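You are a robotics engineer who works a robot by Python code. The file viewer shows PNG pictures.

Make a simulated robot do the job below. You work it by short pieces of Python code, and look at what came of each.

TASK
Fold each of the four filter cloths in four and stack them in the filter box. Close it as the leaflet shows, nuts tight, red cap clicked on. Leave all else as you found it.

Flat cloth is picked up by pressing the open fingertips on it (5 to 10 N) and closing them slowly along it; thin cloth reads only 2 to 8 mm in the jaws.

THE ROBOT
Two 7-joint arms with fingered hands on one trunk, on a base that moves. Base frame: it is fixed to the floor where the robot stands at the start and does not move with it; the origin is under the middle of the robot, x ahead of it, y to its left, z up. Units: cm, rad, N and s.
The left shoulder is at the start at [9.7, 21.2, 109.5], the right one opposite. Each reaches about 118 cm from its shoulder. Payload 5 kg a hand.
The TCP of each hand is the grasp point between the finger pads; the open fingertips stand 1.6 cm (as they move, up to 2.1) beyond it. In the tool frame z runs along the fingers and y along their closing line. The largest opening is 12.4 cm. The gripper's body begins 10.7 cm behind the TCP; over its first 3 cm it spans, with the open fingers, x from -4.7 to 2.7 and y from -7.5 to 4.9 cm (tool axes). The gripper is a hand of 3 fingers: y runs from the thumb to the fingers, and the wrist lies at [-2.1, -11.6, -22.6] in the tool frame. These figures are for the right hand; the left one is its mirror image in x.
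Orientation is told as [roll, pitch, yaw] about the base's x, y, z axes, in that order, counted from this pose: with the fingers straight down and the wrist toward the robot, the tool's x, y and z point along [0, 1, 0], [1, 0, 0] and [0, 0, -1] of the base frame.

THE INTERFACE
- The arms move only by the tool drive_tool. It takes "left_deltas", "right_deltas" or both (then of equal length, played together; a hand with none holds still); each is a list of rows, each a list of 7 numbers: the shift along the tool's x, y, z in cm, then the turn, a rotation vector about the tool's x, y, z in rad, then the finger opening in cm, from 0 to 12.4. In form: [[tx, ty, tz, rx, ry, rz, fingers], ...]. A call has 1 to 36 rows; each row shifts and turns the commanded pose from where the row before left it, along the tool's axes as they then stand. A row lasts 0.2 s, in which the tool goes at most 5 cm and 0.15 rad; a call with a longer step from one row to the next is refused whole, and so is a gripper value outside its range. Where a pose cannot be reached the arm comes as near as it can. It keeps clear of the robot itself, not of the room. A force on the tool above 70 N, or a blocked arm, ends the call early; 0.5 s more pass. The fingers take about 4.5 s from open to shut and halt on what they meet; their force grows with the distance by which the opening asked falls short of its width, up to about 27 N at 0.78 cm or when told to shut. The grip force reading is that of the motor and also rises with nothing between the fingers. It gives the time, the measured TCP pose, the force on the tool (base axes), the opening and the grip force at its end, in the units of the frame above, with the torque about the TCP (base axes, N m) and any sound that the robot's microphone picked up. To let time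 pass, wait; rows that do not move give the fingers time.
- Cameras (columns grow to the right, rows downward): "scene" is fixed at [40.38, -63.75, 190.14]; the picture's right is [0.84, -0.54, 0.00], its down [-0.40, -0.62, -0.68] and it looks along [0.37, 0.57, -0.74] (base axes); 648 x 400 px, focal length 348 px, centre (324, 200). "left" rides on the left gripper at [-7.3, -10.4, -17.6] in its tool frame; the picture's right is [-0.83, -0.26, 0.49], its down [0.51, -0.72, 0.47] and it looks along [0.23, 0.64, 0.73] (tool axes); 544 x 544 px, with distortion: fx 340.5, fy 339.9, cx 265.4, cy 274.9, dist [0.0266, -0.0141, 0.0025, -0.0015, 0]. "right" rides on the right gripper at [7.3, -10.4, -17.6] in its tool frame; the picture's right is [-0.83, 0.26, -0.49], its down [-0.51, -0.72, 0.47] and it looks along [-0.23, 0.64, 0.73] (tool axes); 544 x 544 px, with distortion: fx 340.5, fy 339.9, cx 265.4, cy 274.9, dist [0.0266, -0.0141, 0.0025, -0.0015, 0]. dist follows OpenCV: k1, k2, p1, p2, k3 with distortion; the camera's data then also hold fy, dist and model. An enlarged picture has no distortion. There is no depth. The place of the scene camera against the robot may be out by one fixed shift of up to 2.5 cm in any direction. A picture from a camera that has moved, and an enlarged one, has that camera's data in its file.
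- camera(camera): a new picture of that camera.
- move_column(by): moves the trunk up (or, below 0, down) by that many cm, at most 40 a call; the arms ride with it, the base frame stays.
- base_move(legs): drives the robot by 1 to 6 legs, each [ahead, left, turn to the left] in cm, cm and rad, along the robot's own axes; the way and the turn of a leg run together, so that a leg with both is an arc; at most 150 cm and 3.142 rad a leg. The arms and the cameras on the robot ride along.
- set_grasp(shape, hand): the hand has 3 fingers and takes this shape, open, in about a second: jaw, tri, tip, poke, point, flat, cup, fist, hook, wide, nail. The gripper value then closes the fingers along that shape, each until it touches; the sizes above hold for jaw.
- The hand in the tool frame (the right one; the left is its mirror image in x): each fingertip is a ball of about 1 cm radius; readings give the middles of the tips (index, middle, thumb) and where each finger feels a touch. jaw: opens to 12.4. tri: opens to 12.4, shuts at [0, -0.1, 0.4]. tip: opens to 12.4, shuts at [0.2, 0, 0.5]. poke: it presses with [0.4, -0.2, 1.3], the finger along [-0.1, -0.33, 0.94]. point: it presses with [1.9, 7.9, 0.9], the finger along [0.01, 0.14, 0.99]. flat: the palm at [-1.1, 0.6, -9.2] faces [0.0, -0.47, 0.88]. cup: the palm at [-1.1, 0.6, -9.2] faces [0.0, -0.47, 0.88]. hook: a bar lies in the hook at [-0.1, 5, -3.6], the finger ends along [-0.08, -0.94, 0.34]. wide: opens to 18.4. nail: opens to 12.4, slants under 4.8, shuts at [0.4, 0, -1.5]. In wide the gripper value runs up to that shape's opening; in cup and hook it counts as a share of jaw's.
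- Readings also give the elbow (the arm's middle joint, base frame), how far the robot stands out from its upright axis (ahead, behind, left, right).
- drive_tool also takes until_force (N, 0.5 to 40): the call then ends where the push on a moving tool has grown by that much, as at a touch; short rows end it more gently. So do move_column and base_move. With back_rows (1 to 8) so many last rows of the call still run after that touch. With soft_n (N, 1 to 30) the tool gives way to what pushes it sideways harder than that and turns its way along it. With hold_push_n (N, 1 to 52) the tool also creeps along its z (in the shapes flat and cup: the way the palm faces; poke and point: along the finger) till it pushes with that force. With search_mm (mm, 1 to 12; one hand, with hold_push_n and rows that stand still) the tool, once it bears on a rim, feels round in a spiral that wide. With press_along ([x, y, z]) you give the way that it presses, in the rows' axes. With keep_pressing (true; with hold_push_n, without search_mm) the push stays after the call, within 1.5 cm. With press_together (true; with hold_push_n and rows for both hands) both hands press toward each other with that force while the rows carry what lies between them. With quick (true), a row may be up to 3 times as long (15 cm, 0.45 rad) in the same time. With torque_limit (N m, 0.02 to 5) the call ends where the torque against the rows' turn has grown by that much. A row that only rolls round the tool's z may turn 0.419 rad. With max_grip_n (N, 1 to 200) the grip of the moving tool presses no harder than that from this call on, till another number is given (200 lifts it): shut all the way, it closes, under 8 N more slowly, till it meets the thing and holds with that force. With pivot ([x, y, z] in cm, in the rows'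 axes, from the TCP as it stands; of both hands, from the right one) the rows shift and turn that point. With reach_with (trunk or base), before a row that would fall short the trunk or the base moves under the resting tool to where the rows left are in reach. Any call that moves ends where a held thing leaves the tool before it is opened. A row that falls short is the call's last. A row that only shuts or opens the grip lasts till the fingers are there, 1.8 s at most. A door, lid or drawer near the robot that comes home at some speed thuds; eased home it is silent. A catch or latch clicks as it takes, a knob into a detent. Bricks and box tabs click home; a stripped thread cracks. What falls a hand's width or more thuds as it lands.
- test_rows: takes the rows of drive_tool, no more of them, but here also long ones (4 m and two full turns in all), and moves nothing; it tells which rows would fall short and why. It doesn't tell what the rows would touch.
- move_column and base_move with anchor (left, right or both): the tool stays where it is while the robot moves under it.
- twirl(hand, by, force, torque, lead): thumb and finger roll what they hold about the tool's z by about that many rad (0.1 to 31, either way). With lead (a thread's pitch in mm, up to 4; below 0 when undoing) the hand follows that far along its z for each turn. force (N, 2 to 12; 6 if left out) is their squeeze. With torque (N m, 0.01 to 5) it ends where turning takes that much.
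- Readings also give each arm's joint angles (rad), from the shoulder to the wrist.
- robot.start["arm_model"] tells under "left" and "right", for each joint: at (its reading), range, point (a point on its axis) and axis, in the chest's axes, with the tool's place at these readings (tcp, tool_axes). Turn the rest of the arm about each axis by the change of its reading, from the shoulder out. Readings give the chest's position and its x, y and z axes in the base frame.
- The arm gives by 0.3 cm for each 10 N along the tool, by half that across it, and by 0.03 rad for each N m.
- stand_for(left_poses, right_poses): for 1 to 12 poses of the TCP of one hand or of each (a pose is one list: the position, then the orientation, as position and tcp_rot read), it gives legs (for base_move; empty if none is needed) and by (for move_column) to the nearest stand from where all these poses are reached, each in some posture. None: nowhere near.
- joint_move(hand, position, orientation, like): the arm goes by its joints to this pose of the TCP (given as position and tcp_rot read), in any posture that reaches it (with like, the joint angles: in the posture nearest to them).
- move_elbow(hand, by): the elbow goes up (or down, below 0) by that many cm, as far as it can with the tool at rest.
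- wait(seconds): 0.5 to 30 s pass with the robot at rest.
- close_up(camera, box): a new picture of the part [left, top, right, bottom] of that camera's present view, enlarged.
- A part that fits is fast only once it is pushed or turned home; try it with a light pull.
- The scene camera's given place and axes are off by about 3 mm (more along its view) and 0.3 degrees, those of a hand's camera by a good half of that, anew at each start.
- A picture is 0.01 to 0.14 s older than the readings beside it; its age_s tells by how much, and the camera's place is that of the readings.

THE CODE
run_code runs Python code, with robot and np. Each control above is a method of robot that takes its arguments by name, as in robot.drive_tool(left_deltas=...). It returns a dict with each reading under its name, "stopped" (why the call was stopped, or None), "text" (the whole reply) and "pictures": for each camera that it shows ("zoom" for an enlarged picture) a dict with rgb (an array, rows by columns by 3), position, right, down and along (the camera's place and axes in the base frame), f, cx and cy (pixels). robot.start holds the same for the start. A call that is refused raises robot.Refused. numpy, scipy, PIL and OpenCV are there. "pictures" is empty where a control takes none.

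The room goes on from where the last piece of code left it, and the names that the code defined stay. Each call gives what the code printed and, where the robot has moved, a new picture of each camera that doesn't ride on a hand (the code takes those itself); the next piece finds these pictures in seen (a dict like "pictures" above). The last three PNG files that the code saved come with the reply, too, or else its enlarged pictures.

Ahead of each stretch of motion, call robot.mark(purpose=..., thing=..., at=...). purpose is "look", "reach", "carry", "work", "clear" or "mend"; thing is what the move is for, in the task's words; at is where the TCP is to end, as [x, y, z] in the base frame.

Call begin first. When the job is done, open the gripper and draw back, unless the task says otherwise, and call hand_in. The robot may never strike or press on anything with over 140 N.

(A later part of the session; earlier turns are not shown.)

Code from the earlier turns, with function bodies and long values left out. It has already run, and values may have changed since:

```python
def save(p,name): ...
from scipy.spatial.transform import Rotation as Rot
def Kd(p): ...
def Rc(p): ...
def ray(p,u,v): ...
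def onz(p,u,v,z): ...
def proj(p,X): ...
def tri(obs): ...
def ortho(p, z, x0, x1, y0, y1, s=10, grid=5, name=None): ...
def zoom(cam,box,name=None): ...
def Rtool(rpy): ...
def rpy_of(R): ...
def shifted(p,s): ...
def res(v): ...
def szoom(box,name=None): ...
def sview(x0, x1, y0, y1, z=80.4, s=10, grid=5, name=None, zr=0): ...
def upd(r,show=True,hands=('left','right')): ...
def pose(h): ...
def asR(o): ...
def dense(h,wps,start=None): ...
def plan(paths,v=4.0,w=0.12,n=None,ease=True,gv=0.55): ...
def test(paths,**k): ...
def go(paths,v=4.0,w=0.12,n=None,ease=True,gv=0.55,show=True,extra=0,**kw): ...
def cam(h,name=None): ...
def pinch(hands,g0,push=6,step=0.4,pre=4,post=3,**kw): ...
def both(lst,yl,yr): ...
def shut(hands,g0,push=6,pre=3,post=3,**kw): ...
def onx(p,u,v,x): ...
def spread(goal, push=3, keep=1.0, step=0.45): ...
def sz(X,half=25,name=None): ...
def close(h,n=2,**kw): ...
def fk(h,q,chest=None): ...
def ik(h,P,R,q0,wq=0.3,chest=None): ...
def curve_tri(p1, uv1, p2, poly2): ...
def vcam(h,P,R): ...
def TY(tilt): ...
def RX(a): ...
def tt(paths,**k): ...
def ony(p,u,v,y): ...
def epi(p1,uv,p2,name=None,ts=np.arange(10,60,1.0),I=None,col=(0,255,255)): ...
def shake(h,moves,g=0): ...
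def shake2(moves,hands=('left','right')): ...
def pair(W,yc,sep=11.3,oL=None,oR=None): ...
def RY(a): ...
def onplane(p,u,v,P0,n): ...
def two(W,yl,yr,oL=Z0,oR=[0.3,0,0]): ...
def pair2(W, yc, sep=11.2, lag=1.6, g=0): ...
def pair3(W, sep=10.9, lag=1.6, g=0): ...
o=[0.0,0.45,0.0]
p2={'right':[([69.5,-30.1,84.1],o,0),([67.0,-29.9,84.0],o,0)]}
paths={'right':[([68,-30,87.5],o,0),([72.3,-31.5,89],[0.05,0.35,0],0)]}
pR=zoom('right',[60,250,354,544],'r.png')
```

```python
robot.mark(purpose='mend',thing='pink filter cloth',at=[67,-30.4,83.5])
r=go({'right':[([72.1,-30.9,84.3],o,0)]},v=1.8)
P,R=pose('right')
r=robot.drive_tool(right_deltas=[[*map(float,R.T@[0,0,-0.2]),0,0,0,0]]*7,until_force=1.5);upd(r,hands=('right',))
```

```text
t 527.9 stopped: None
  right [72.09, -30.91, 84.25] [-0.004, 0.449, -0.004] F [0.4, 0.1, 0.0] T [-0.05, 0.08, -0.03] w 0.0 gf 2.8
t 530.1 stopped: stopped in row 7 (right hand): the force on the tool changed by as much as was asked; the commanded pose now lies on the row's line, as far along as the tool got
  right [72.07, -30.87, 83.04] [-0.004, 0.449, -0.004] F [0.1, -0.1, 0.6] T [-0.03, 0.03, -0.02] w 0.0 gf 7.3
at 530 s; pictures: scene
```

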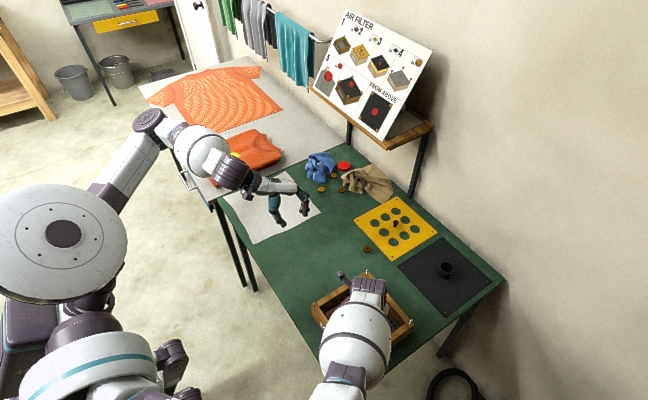

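```python
r=go({'right':[([69.6,-30.7,83.0],o,0),([67.2,-30.5,83.0],o,0)]},v=0.7)
pS=sz([73,-32,84],22,'a.png'); pR=zoom('right',[100,200,400,500],'r.png')
```

```text
t 534.5 stopped: None
  right [67.32, -30.54, 83.05] [-0.004, 0.447, -0.004] F [4.1, 0.0, 1.9] T [0.0, 0.03, -0.04] w 0.0 gf 6.7
at 534 s; pictures: scene, a.png, r.png
```

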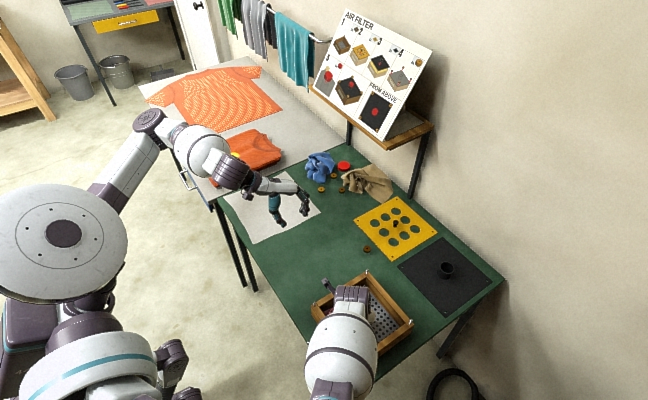

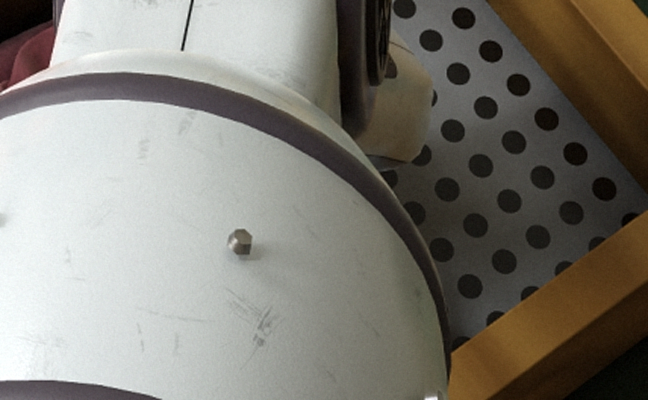

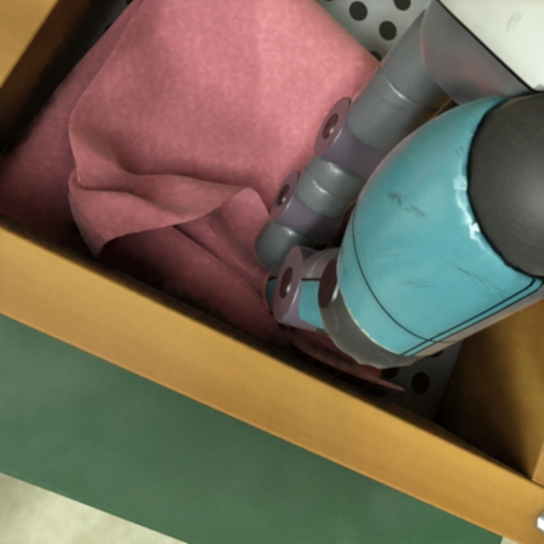

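```python
robot.mark(purpose='mend',thing='pink filter cloth',at=[73,-31,83])
r=go({'right':[([69.6,-30.7,83.0],o,0),([73.0,-31.0,83.0],o,0)]},v=0.9)
r=go({'right':[([73.0,-31.3,87],o,0),([72.5,-36,94],[0.25,0.15,0],3)]},v=2.2)
pS=sz([73,-29,84],22,'a.png'); pR=zoom('right',[20,270,294,544],'r.png'); ortho(pR,83.1,62,84,-40,-19,s=25,name='l.png');0
```

```text
t 536.4 stopped: None
  right [72.85, -30.97, 82.95] [0.002, 0.454, 0.009] F [-0.8, 0.2, 2.0] T [-0.02, 0.04, -0.03] w 0.0 gf 7.1
t 538.8 stopped: None
  right [72.45, -36.05, 93.91] [0.25, 0.145, -0.002] F [0.1, -0.2, -0.3] T [0.03, 0.05, 0.0] w 2.58 gf 0.0
at 539 s; pictures: scene, a.png, r.png, l.png
```

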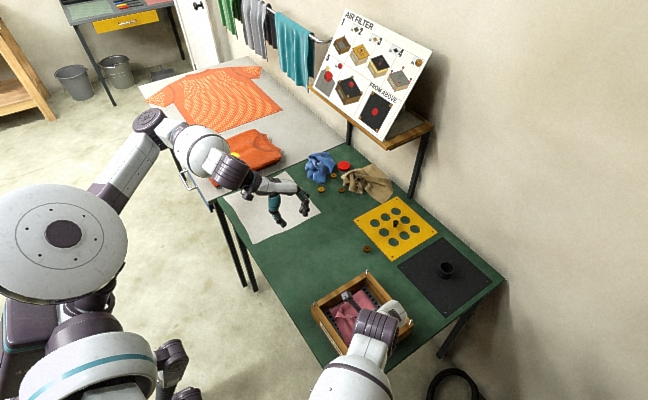

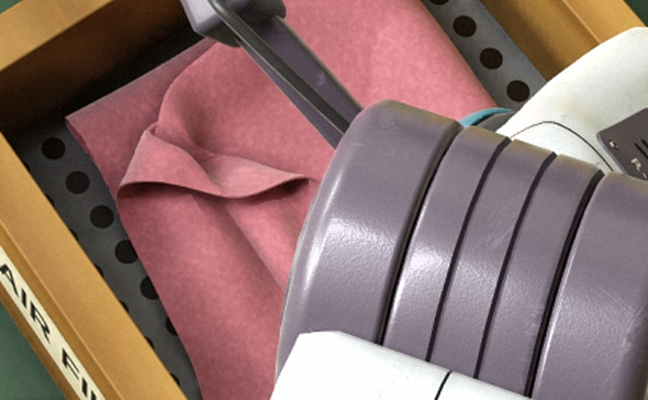

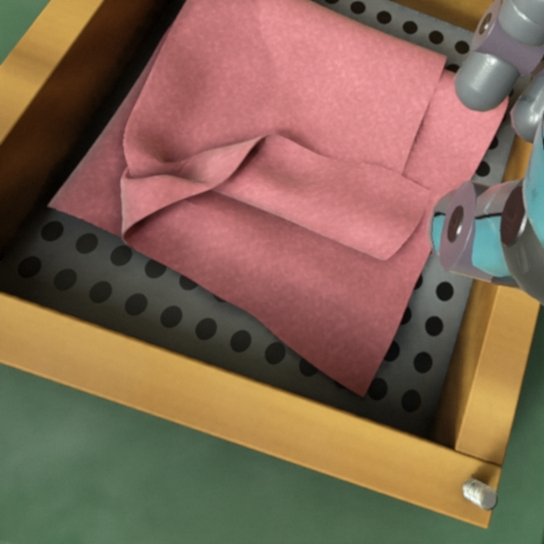

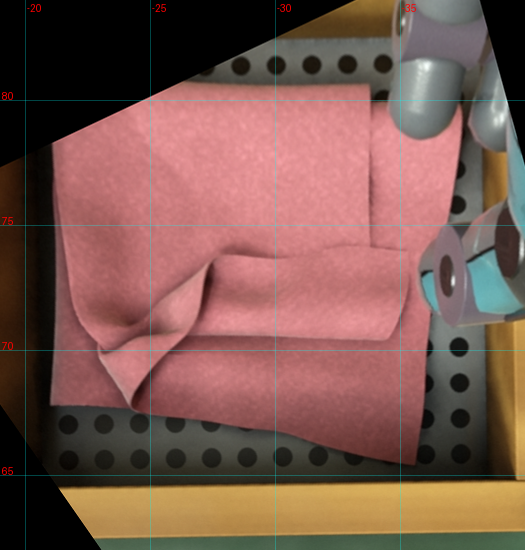

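```python
o=[0.0,0.6,0.0];Ro=Rtool(o)
def tipoff(g): return Ro@np.array([-0.35,g/2+1.0,0.5])
print(tipoff(9.5))
T=lambda x,y,z,g=9.5:np.array([x,y,z])-tipoff(g)
paths={'right':[(T(76.8,-30.5,89.5),[0.05,0.55,0],8.5),(T(76.5,-29.3,85),o,9.5),(T(76.3,-29.2,82.9),o,9.5)]}
if tt(paths,v=2.0):
    robot.mark(purpose='mend',thing='pink filter cloth',at=list(T(76.3,-29.2,82.9)))
    r=go(paths,v=2.0,extra=1)
    P,R=pose('right');print([(P+R@np.array(t)).round(1) for t in r['right_fingertips']])
    pS=sz([73,-29,84],22,'a.png'); pR=cam('right','r.png')
```

```text
[ 4.46 -0.35 -3.66]
15 every row is in reach
t 542.2 stopped: None
  right [71.82, -28.86, 86.58] [0.0, 0.606, 0.002] F [0.3, 0.2, -0.1] T [-0.08, 0.09, -0.02] w 9.5 gf 0.1
[array([ 76.2, -27.9,  83. ]), array([ 76.2, -30.4,  83. ]), array([ 66.8, -28.8,  89.5])]
at 542 s; pictures: scene, a.png, r.png
```

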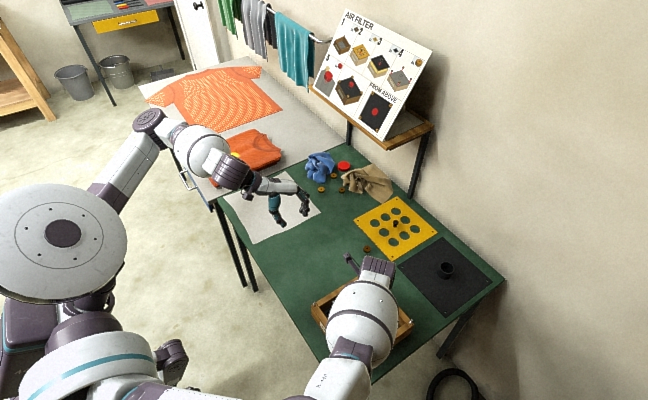

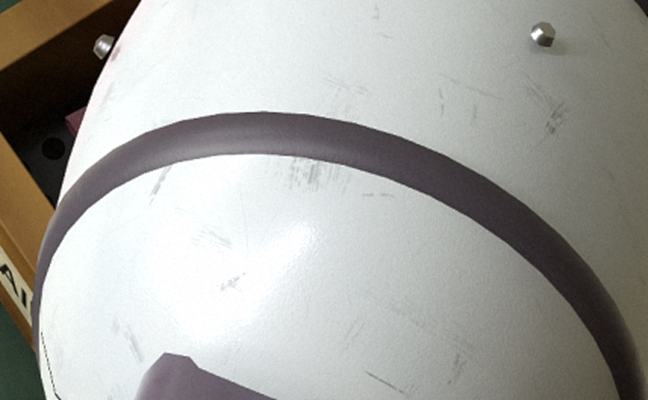

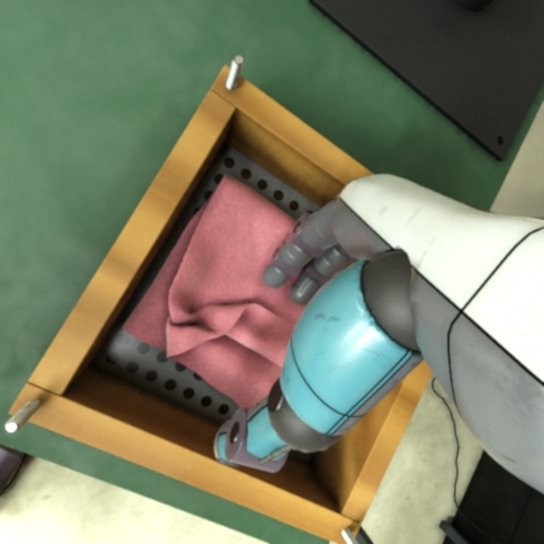

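```python
r=go({'right':[(T(75.2,-29.2,82.65),o,9.5),(T(73.0,-29.1,82.7),o,9.5)]},v=0.7)
pR=zoom('right',[120,200,330,410],'r.png')
```

```text
t 543.9 stopped: None
  right [68.54, -28.73, 86.33] [0.0, 0.602, -0.007] F [0.3, 0.6, -0.7] T [-0.12, 0.09, -0.02] w 9.54 gf 0.2
at 544 s; pictures: scene, r.png
```

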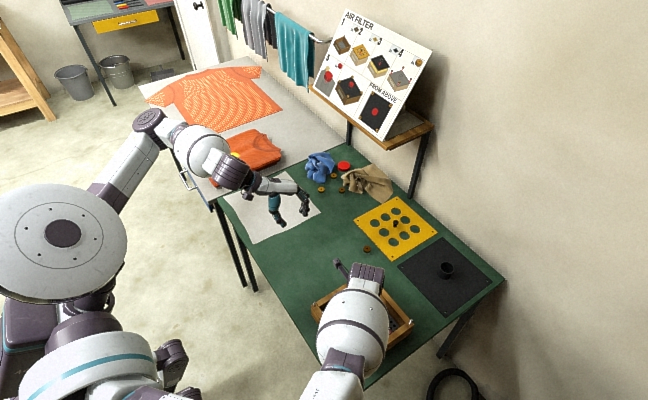

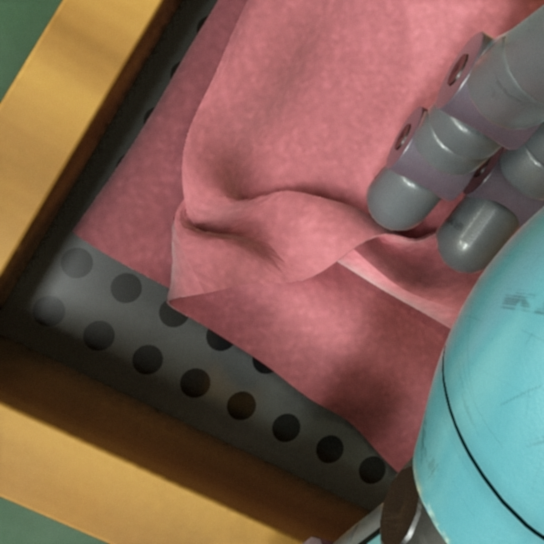

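```python
r=go({'right':[(T(70.3,-28.9,82.8),o,9.5)]},v=0.7)
pR=zoom('right',[120,180,330,390],'r.png')
```

```text
t 545.5 stopped: None
  right [65.89, -28.53, 86.44] [0.009, 0.599, 0.007] F [0.5, 0.3, -0.3] T [-0.09, 0.13, -0.01] w 9.54 gf 0.1
at 546 s; pictures: scene, r.png
```

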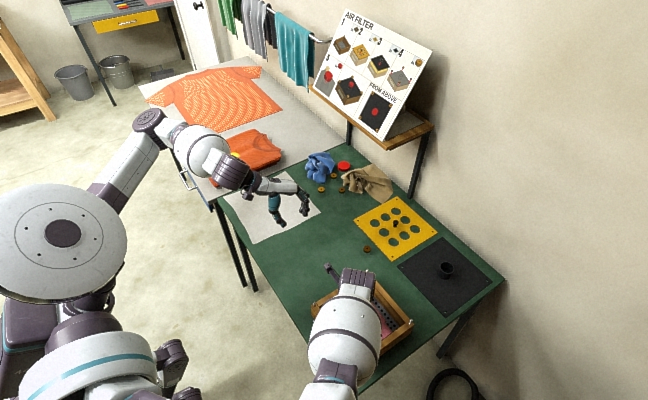

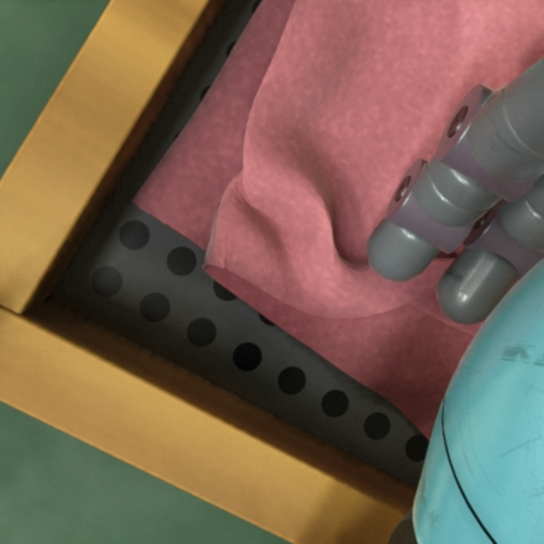

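```python
r=go({'right':[(T(67.6,-28.9,82.85),o,9.5)]},v=0.8)
robot.mark(purpose='clear',thing='pink filter cloth',at=[69,-35,95])
r=go({'right':[(T(67.5,-29,86.5),o,9.5),([69,-35,95],[0.25,0.3,0],8)]},v=2.2)
pR=zoom('right',[20,250,314,544],'r.png'); ortho(pR,83.1,62,84,-40,-19,s=25,name='l.png');pS=sz([73,-29,84],22,'a.png')
```

```text
t 546.8 stopped: None
  right [63.12, -28.53, 86.51] [-0.005, 0.595, -0.002] F [0.2, 0.2, -0.2] T [-0.07, 0.06, -0.04] w 9.54 gf 0.0
t 548.8 stopped: None
  right [69.1, -35.03, 95.06] [0.248, 0.306, 0.002] F [0.2, -0.4, -0.4] T [0.05, 0.05, -0.01] w 8.06 gf 0.0
at 549 s; pictures: scene, r.png, l.png, a.png
```

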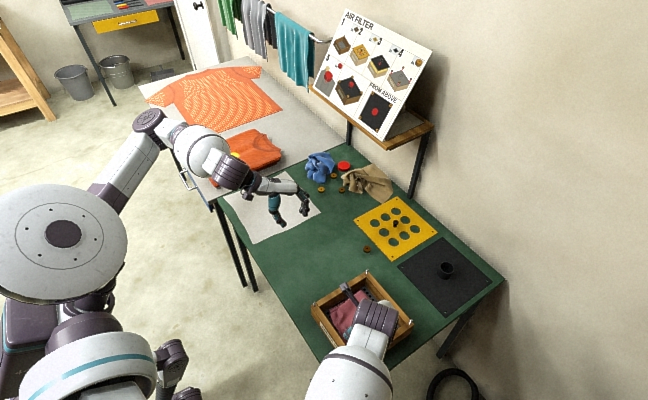

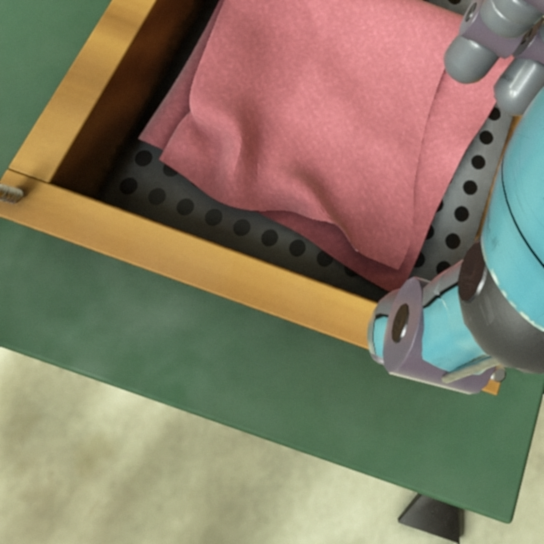

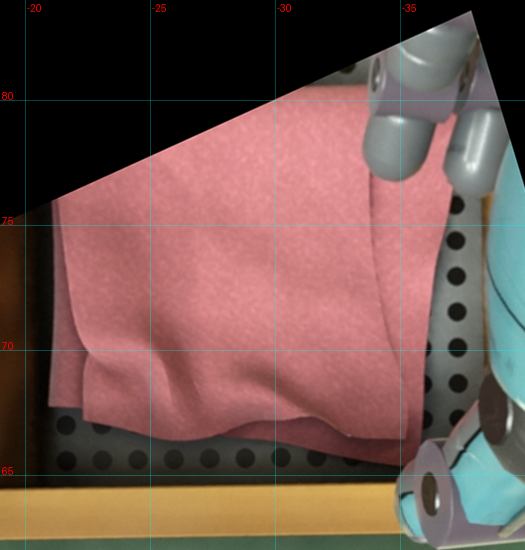

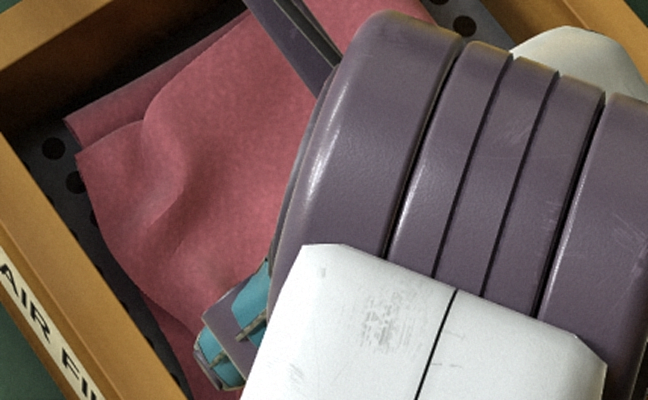

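```python
pL=cam('left','l.png')
sview(52,96,8,52,s=13,name='a.png');0
```

```text
at 549 s; pictures: l.png, a.png
```

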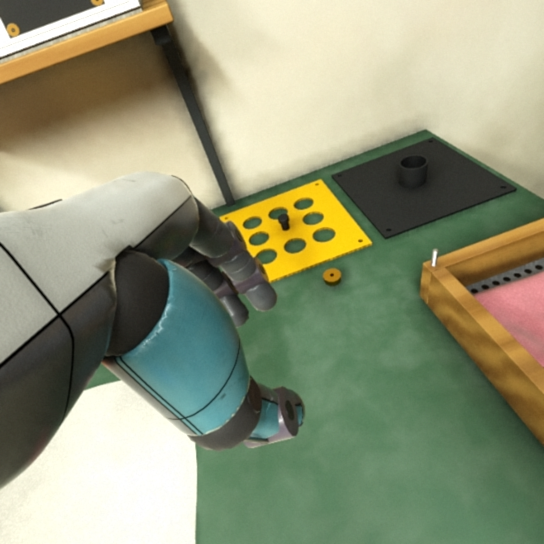

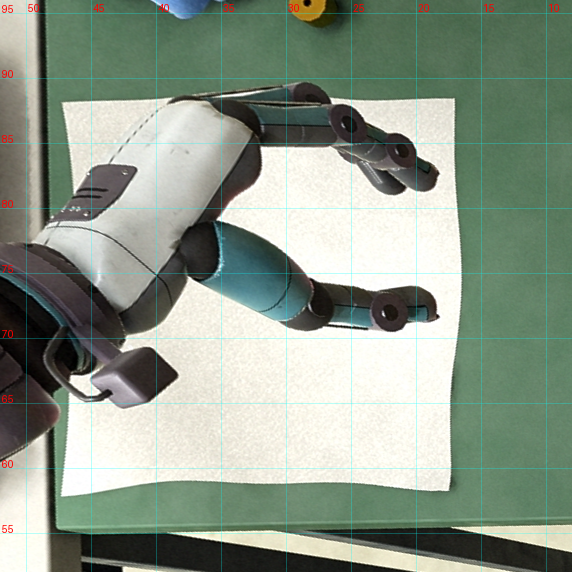

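```python
o=[0,-0.01,0]
paths={'left':[([72,13,95],[-0.12,-0.04,0],5.5),([73.3,18.5,86],o,5.5),([73.3,18.6,82.0],o,5.5)]}
if tt(paths,v=3.2):
    robot.mark(purpose='reach',thing='white filter cloth',at=[73.3,18.6,81.7])
    r=go(paths,v=3.2)
    pL=cam('left'); ortho(pL,80.5,55,92,8,30,s=16,name='l.png')
    print(r['left_fingertips'])
```

```text
11 every row is in reach
t 551.5 stopped: None
  left [73.31, 18.61, 81.97] [0.003, -0.007, 0.0] F [0.8, 0.0, 0.2] T [0.01, 0.16, -0.02] w 5.36 gf 0.0
[[-0.74, 3.67, 0.56], [1.62, 3.72, 0.54], [0.0, -3.87, 0.41]]
at 551 s; pictures: scene, l.png
```

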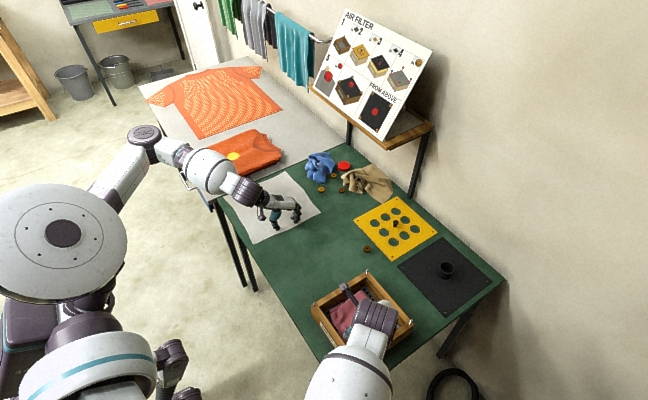

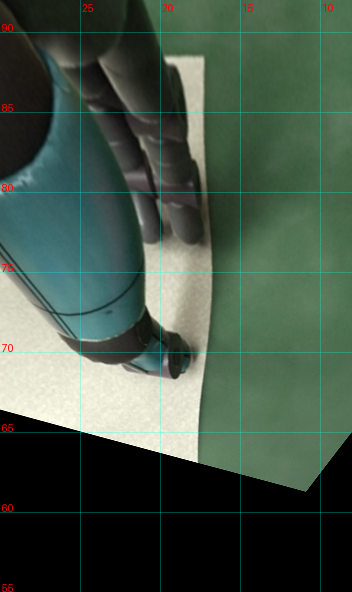

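```python
robot.mark(purpose='work',thing='white filter cloth',at=[73.3,18.6,81.7])
shut(('left',),5.5,push=7,max_grip_n=7)
pL=zoom('left',[180,280,400,500],'l.png'); sview(52,96,8,52,s=13,name='a.png');0
```

```text
t 555.0 stopped: None
  left [73.29, 18.55, 81.75] [0.002, -0.007, 0.0] F [0.4, 0.1, 6.3] T [0.0, 0.2, -0.02] w 0.0 gf 7.2
   | left_mean force: [0.15, 0.05, 6.37]
   | left_touch: [-, -, [-0.27, -1.86, 1.69]]
   | right_mean force: [0.32, -0.09, -0.78]
   tips [[-0.9, 0.36, 0.49], [1.59, 0.43, 0.37], [0.07, -1.42, 0.33]]
at 555 s; pictures: scene, l.png, a.png
```

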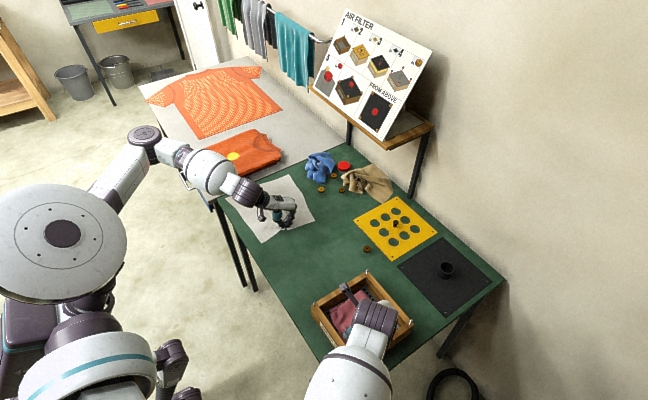

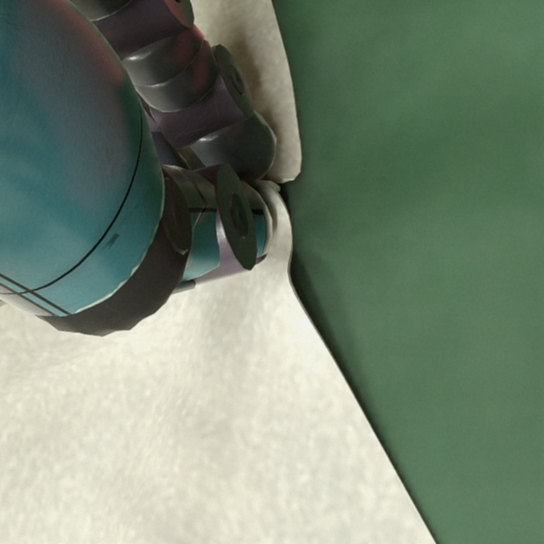

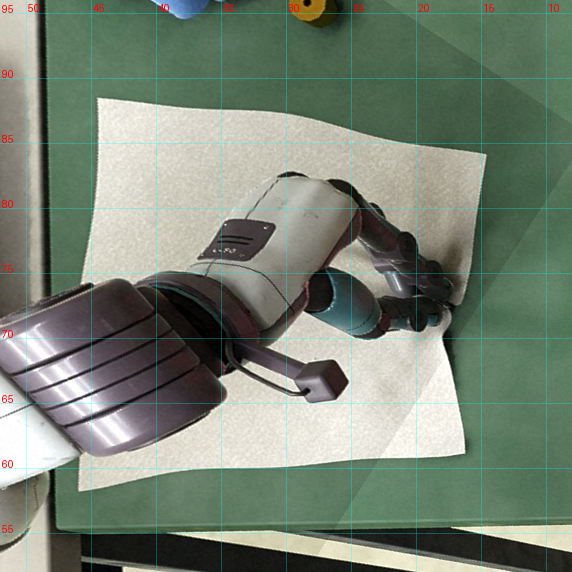

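```python
paths={'left':[([73.3,17.5,88],[-0.03,0,0],0),([73,10,102],[-0.12,0,0],0),([72,1,116],[-0.2,0,0],0)],
       'right':[([69.3,-33,98],[0.5,0.22,0],7.2),([70,-27,102],[0.95,0.1,0],6),([71,-19,104],[1.3,0,0],5)]}
if tt(paths,v=3):
    robot.mark(purpose='work',thing='white filter cloth',at=[72,1,116])
    r=go(paths,v=3,extra=3)
    print(r['left_fingertips'])
    pS=sz([72,0,102],34,'a.png'); pR=cam('right','r.png'); pL=cam('left','l.png')
```

```text
15 every row is in reach
t 558.7 stopped: None
  left [71.9, 1.04, 115.72] [-0.199, 0.0, 0.003] F [0.6, 0.0, 0.0] T [0.0, 0.12, -0.06] w 0.0 gf 7.0
  right [71.03, -19.09, 104.01] [1.297, -0.002, -0.005] F [1.1, -1.5, -0.9] T [0.16, 0.01, 0.25] w 4.98 gf 0.0
   | left_mean force: [0.62, -0.15, 0.09]
   | right_mean force: [1.06, -1.27, -0.77]
[[-0.9, 0.36, 0.49], [1.59, 0.43, 0.37], [0.07, -1.42, 0.33]]
at 559 s; pictures: scene, a.png, r.png, l.png
```

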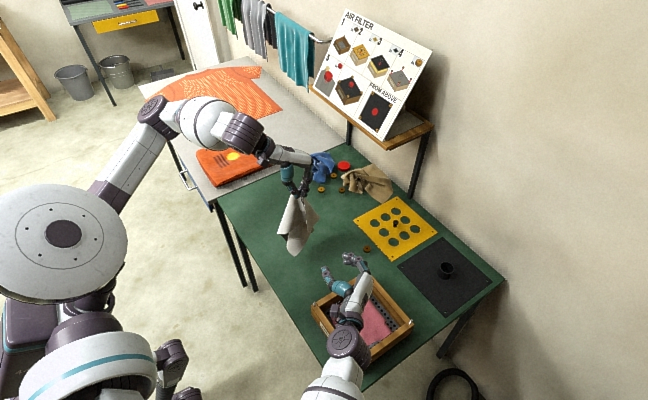

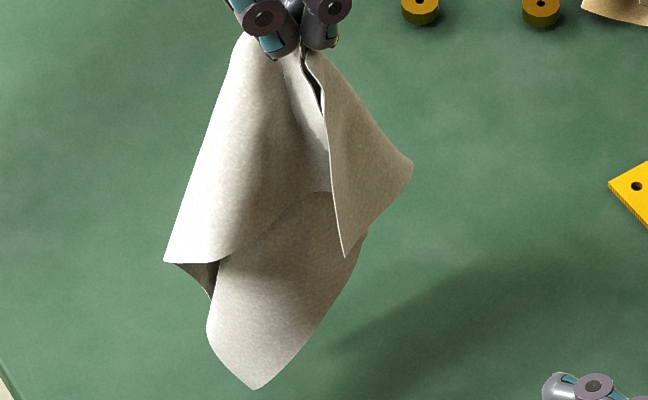

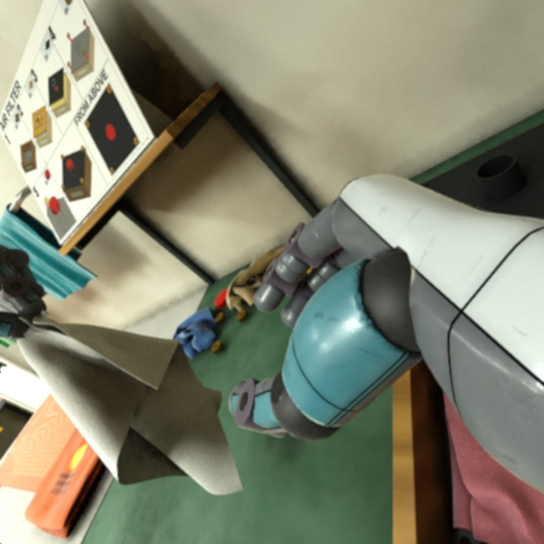

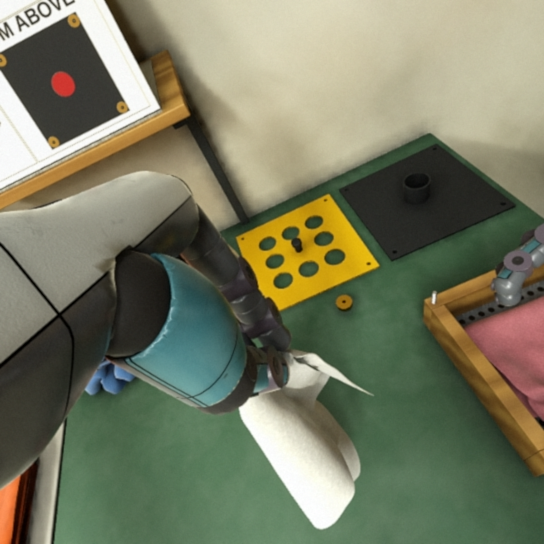

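```python
pR=zoom('right',[10,280,250,520],'r.png'); pL=zoom('left',[210,330,410,530],'l.png'); pS=sz([72,0,106],20,'a.png')
```

```text
at 562 s; pictures: r.png, l.png, a.png
```

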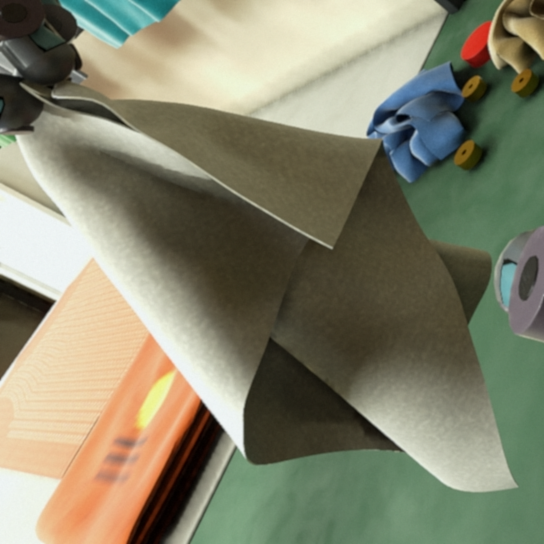

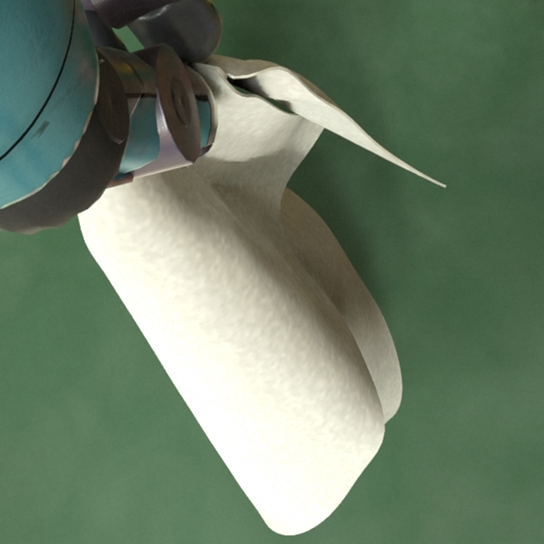

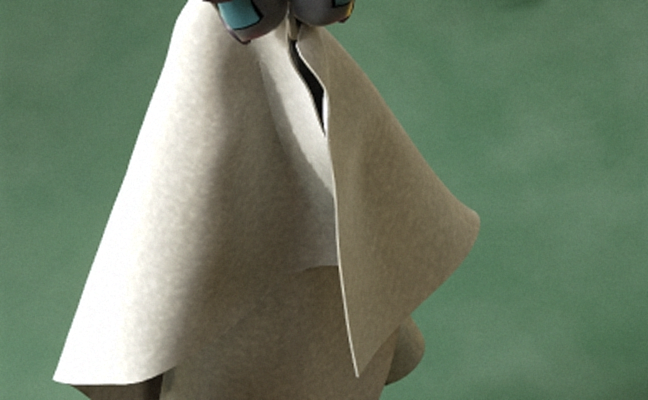

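```python
print(tri([(pS,357,377),(pR,332,248),(pL,446,186)]),tri([(pS,337,266),(pR,308,240),(pL,325,128)]))
paths={'left':[([72,2,116],[-0.95,0,0],0)]}
if tt(paths):
    robot.mark(purpose='work',thing='white filter cloth',at=[72,2,116])
    r=go(paths,w=0.14,extra=3)
    pS=sz([72,-1,106],24,'a.png'); pR=zoom('right',[10,270,250,510],'r.png'); pL=cam('left','l.png')
```

```text
(array([ 70.38,  -4.3 , 103.16]), [0.11, 0.17, 0.06]) (array([ 72.14,  -1.03, 103.53]), [0.62, 0.92, 1.23])
8 every row is in reach
t 564.0 stopped: None
  left [72.01, 2.11, 115.94] [-0.948, -0.003, 0.002] F [1.0, 0.0, -0.2] T [0.02, 0.1, -0.16] w 0.0 gf 7.0
   | left_mean force: [0.89, 0.11, 0.05]
   | right_mean force: [1.37, -1.45, -1.0]
at 565 s; pictures: scene, a.png, r.png, l.png
```

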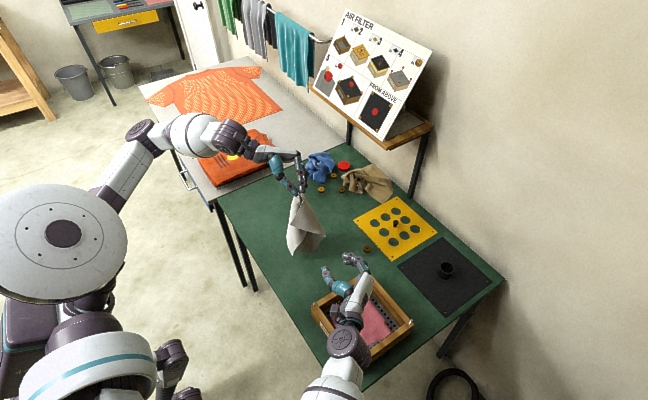

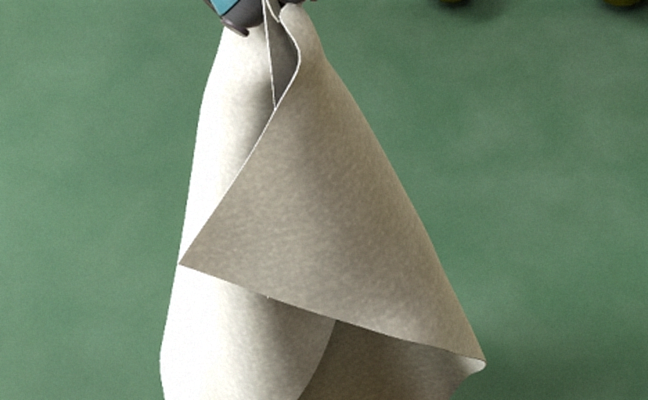

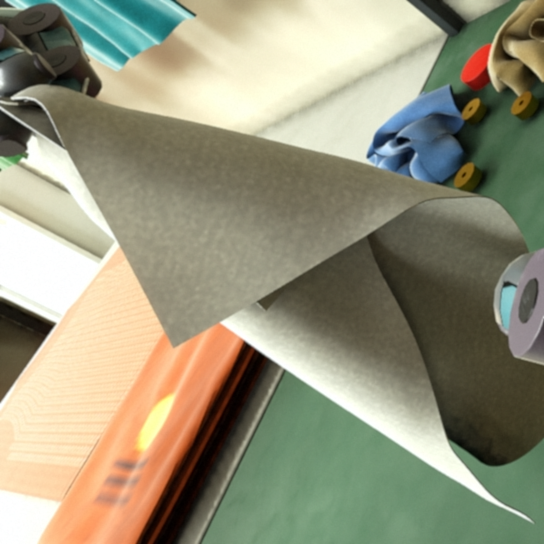

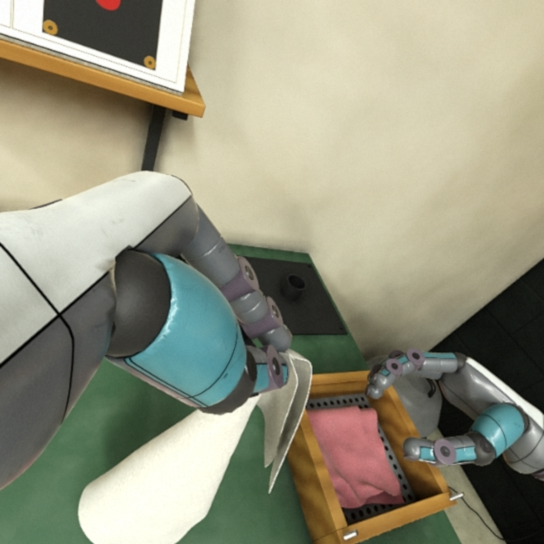

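```python
pL=zoom('left',[190,340,350,500],'l.png')
pL0=cam('left')
print('B',tri([(pS,178,264),(pR,175,347),(pL0,269,494)]))
print('A',tri([(pS,268,298),(pR,267,308),(pL0,265,468)]))
print('Bfold',tri([(pS,486,364),(pR,432,200)]))
```

```text
B (array([ 66.14,  -0.59, 106.02]), [0.37, 0.37, 0.11])
A (array([ 68.57,  -2.03, 103.9 ]), [0.01, 0.27, 0.27])
Bfold (array([ 74.07,  -7.81, 102.16]), [0.39, 0.39])
at 566 s; pictures: l.png
```

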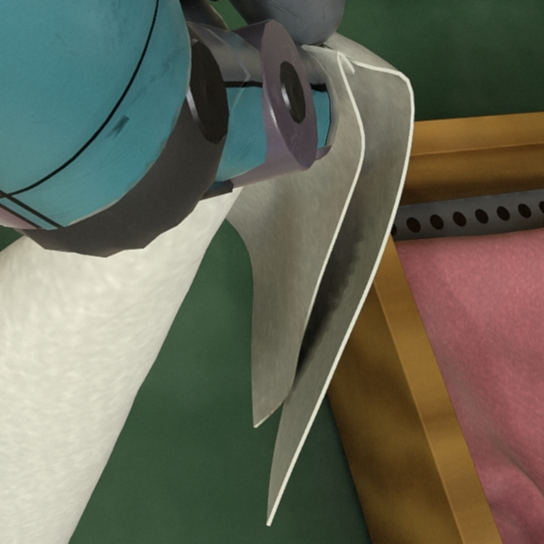

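```python
paths={'left':[([72,1,116],[-0.5,0,0.6],0)]}
if tt(paths):
    robot.mark(purpose='work',thing='white filter cloth',at=[72,1,116])
    r=go(paths,w=0.11,extra=3)
    pS=sz([72,-1,106],22,'a.png'); pR=zoom('right',[10,270,250,510],'r.png'); pL=zoom('left',[210,330,410,530],'l.png')
```

```text
8 every row is in reach
t 568.7 stopped: None
  left [71.99, 1.01, 116.07] [-0.501, 0.0, 0.597] F [0.7, 0.0, 0.0] T [0.01, 0.13, -0.03] w 0.0 gf 7.2
   | left_mean force: [0.69, 0.28, 0.03]
   | right_mean force: [1.28, -1.32, -0.89]
at 570 s; pictures: scene, a.png, r.png, l.png
```

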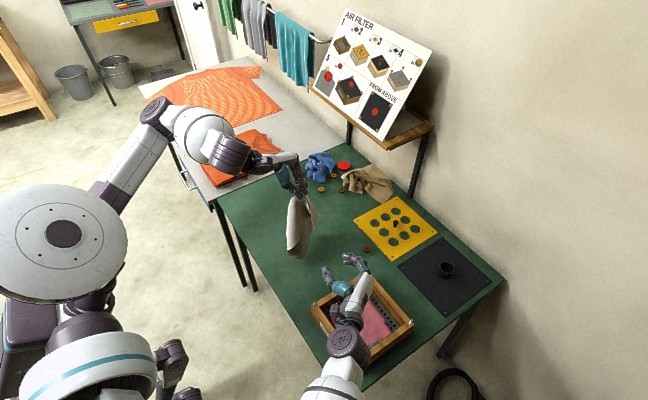

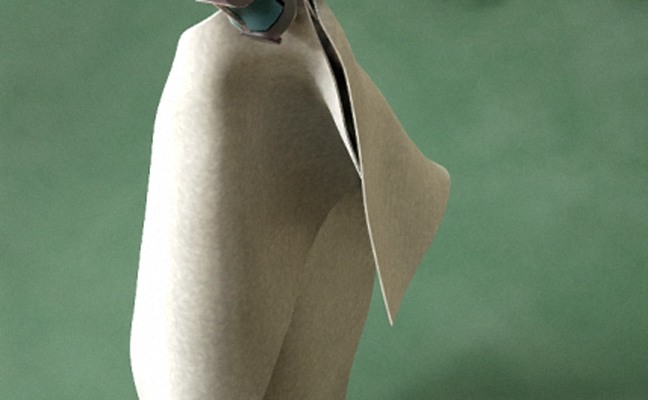

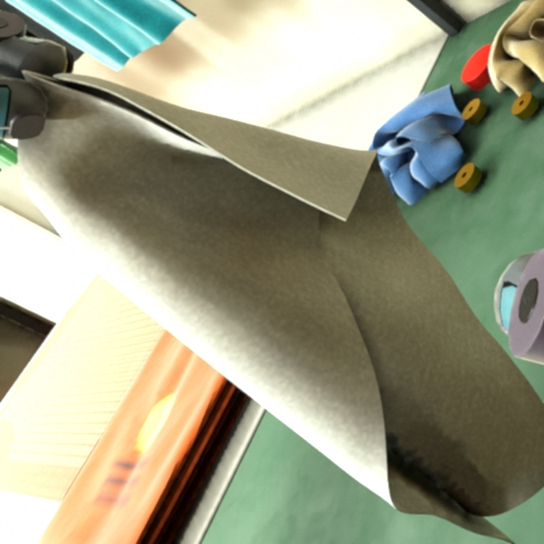

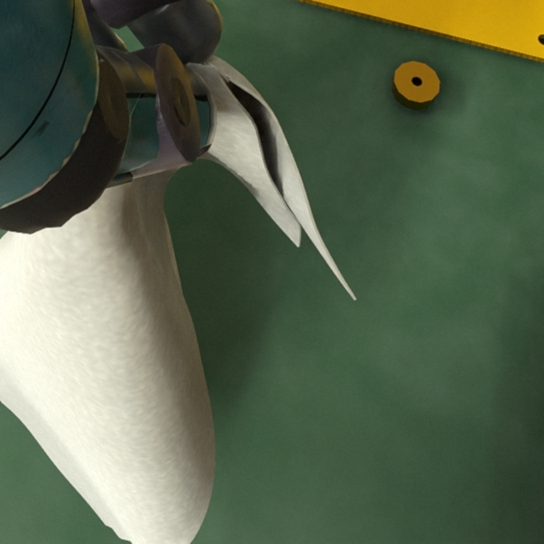

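```python
print('B',tri([(pS,392,325),(pR,345,220),(pL,355,299)]))
print('A',curve_tri(pL,(299,247),pS,[(345,150),(361,180),(372,200),(385,230)]))
o_,r_=ray(pL,299,247)
for t in (33,34,35,36,37,38): X=o_+t*r_;print(X,proj(pS,X),proj(pR,X))
print('Bfold',tri([(pS,449,180),(pR,376,152)]))
print('B edge',curve_tri(pR,(222,157),pS,[(340,60),(357,130),(362,180),(372,250),(392,325)]),curve_tri(pR,(222,157),pL,[(235,83),(270,115),(290,180),(305,228),(355,299)]))
print('A side',curve_tri(pR,(330,268),pL,[(299,247),(265,215),(235,178),(205,158)]),curve_tri(pR,(330,268),pS,[(361,180),(330,212),(305,260),(290,320)]))
```

```text
B (array([ 72.02,  -5.26, 104.04]), [0.08, 0.11, 0.03])
A (array([ 72.6,  -3.3, 106.4]), 0.37, array([384., 229.]))
[ 73.04  -3.26 103.85] [[389.05 275.52]] [[334.43 210.39]]
[ 73.37  -3.27 102.91] [[397.81 288.67]] [[355.72 214.86]]
[ 73.7   -3.27 101.96] [[406.44 301.62]] [[376.24 219.18]]
[ 74.03  -3.28 101.02] [[414.94 314.39]] [[396.05 223.35]]
[ 74.35  -3.29 100.07] [[423.33 326.97]] [[415.18 227.37]]
[74.68 -3.29 99.13] [[431.59 339.37]] [[433.66 231.26]]
Bfold (array([ 78.14,   0.7 , 101.78]), [0.14, 0.14])
B edge (array([ 73.2,  -1.2, 108.5]), 0.0, array([359., 147.])) (array([ 72.6,  -2.8, 108.8]), 0.01, array([295., 196.]))
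A side (array([ 72.1,  -3.1, 103.1]), 1.13, array([299., 247.])) (array([ 72.5,   1.3, 100.9]), 0.01, array([311., 248.]))
at 570 s; pictures: none, as the robot has not moved
```

```python
PL,RL=pose('left');dl=0.55
Rz=Rot.from_rotvec([0,0,dl]).as_matrix()
f=lambda X:PL+Rz@(np.array(X)-PL)
Bc=f([72.02,-5.26,104.04]);sd=Rz@np.array([0.69,0.68,-0.26]);tp=Rz@np.array([0.11,0.46,0.88]);tp-=sd*(tp@sd);tp/=np.linalg.norm(tp);sd/=np.linalg.norm(sd)
ny=np.cross(sd,tp);Rr=np.stack([tp,ny,sd],1);print(Bc,rpy_of(Rr),ny)
Pp=Bc+2.9*sd+1.6*tp      # TCP at the shut pinch
g=5.0;Po=Pp-ny*(g/2-0.5)
paths={'left':[(PL,[-0.5,0,0.95],0),(PL,[-0.5,0,0.6+dl],0),(PL,[-0.5,0,0.6+dl],0)],
       'right':[([70.5,-16,104.5],[1.3,0,-0.1],g),(Po-7*sd,Rr,g),(Po-4.5*sd,Rr,g)]}
if tt(paths,v=1.6,w=0.09):
    robot.mark(purpose='reach',thing='white filter cloth',at=list(Pp))
    r=go(paths,v=1.6,w=0.09,extra=2)
    pS=sz([74,-2,106],18,'a.png'); pR=zoom('right',[130,230,350,450],'r.png'); pL=zoom('left',[230,320,410,500],'l.png')
```

```text
[ 75.29  -4.32 104.04] [ 1.3  -0.25 -0.17] [ 0.95 -0.17  0.25]
13 every row is in reach
t 573.0 stopped: None
  left [72.02, 0.96, 116.05] [-0.503, 0.002, 1.148] F [0.7, -0.3, 0.0] T [0.04, 0.11, 0.05] w 0.0 gf 7.0
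  right [72.59, -4.92, 105.57] [1.308, -0.246, -0.173] F [1.0, -1.0, -0.7] T [0.1, -0.03, 0.2] w 4.98 gf 0.1
   | left_mean force: [0.64, -0.17, 0.01]
   | right_mean force: [1.24, -1.08, -0.88]
at 574 s; pictures: scene, a.png, r.png, l.png
```

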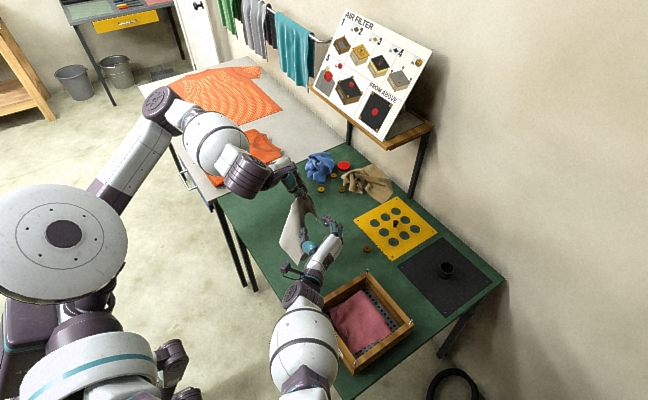

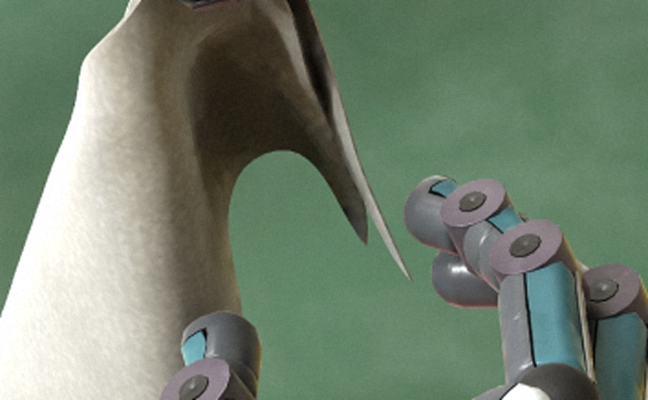

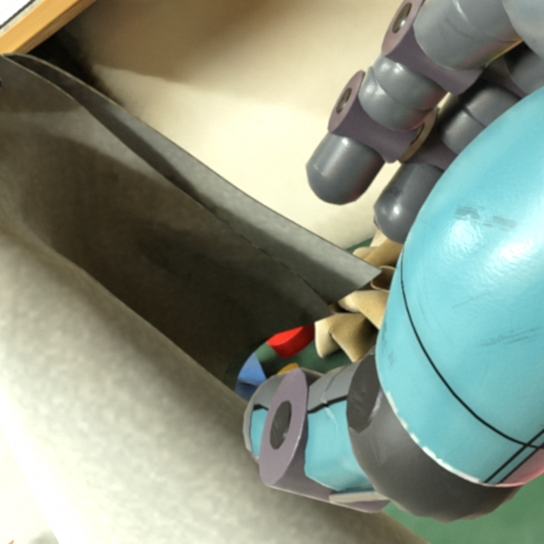

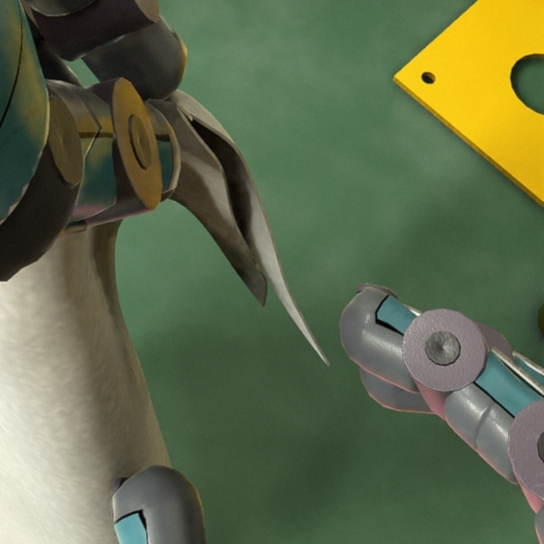

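```python
A=tri([(pS,366,244),(pR,334,313),(pL,264,307)]);Bc2=tri([(pS,411,280),(pR,382,271),(pL,329,365)]);print(A,Bc2)
P,R=pose('right');print('tool',R.T@(A[0]-P),R.T@(Bc2[0]-P))
for uv in [(300,325),(265,338),(240,368)]:
    X=curve_tri(pR,uv,pS,[(366,244),(335,195),(315,163),(285,150),(250,162),(232,195),(230,250)]);print('Aside',X,R.T@(X[0]-P))
for uv in [(240,240),(170,185),(100,122)]:
    X=curve_tri(pR,uv,pL,[(264,307),(266,280),(245,240),(228,195),(215,160),(185,120)]);print('Atop',X,R.T@(X[0]-P))
for uv in [(300,228),(230,185),(150,130)]:
    X=curve_tri(pR,uv,pL,[(329,365),(295,305),(275,250),(258,195),(238,150),(205,110)]);print('Btop',X,R.T@(X[0]-P))
```

```text
(array([ 75.12,  -2.09, 103.54]), [0.09, 0.07, 0.09]) (array([ 75.17,  -4.42, 104.23]), [0.05, 0.04, 0.05])
tool [-1.54  1.45  3.75] [-1.59  2.06  1.39]
Aside (array([ 75.2,  -0.7, 103.6]), 0.01, array([343., 207.])) [-1.08  1.31  5.06]
Aside (array([ 75.4,   1. , 103.5]), 0.01, array([319., 170.])) [-0.71  1.19  6.73]
Aside (array([ 75.2,   2.6, 102.9]), 0.0, array([286., 151.])) [-0.76  0.59  8.34]
Atop (array([ 74.8,  -1.5, 107.2]), 0.0, array([253., 255.])) [2.13 1.94 3.31]
Atop (array([ 74.2,  -1.4, 109.8]), 0.0, array([240., 227.])) [4.7  1.98 2.61]
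Atop (array([ 73.5,  -1.6, 112.4]), 0.0, array([232., 206.])) [7.21 1.98 1.61]
Btop (array([ 74.7,  -3.5, 106.8]), 0.0, array([305., 322.])) [1.18 2.08 1.51]
Btop (array([ 74.4,  -2.8, 108.9]), 0.0, array([286., 280.])) [3.41 2.19 1.57]
Btop (array([ 74.2,  -2.1, 111.4]), 0.0, array([266., 222.])) [6.   2.49 1.55]
at 574 s; pictures: none, as the robot has not moved
```

```python
paths={'left':[(PL,[0.1,0,1.15],0)]}
if tt(paths,w=0.1):
    robot.mark(purpose='work',thing='white filter cloth',at=list(PL))
    r=go(paths,w=0.1,extra=2)
    pS=sz([73,-2,106],18,'a.png'); pR=zoom('right',[110,230,330,450],'r.png'); pL=zoom('left',[230,320,410,500],'l.png')
```

```text
8 every row is in reach
t 576.2 stopped: None
  left [71.98, 1.04, 116.09] [0.101, 0.005, 1.151] F [0.6, 0.0, 0.2] T [-0.02, 0.11, 0.03] w 0.0 gf 7.2
   | left_mean force: [0.77, 0.09, -0.05]
   | right_mean force: [1.21, -1.15, -0.55]
at 577 s; pictures: scene, a.png, r.png, l.png
```

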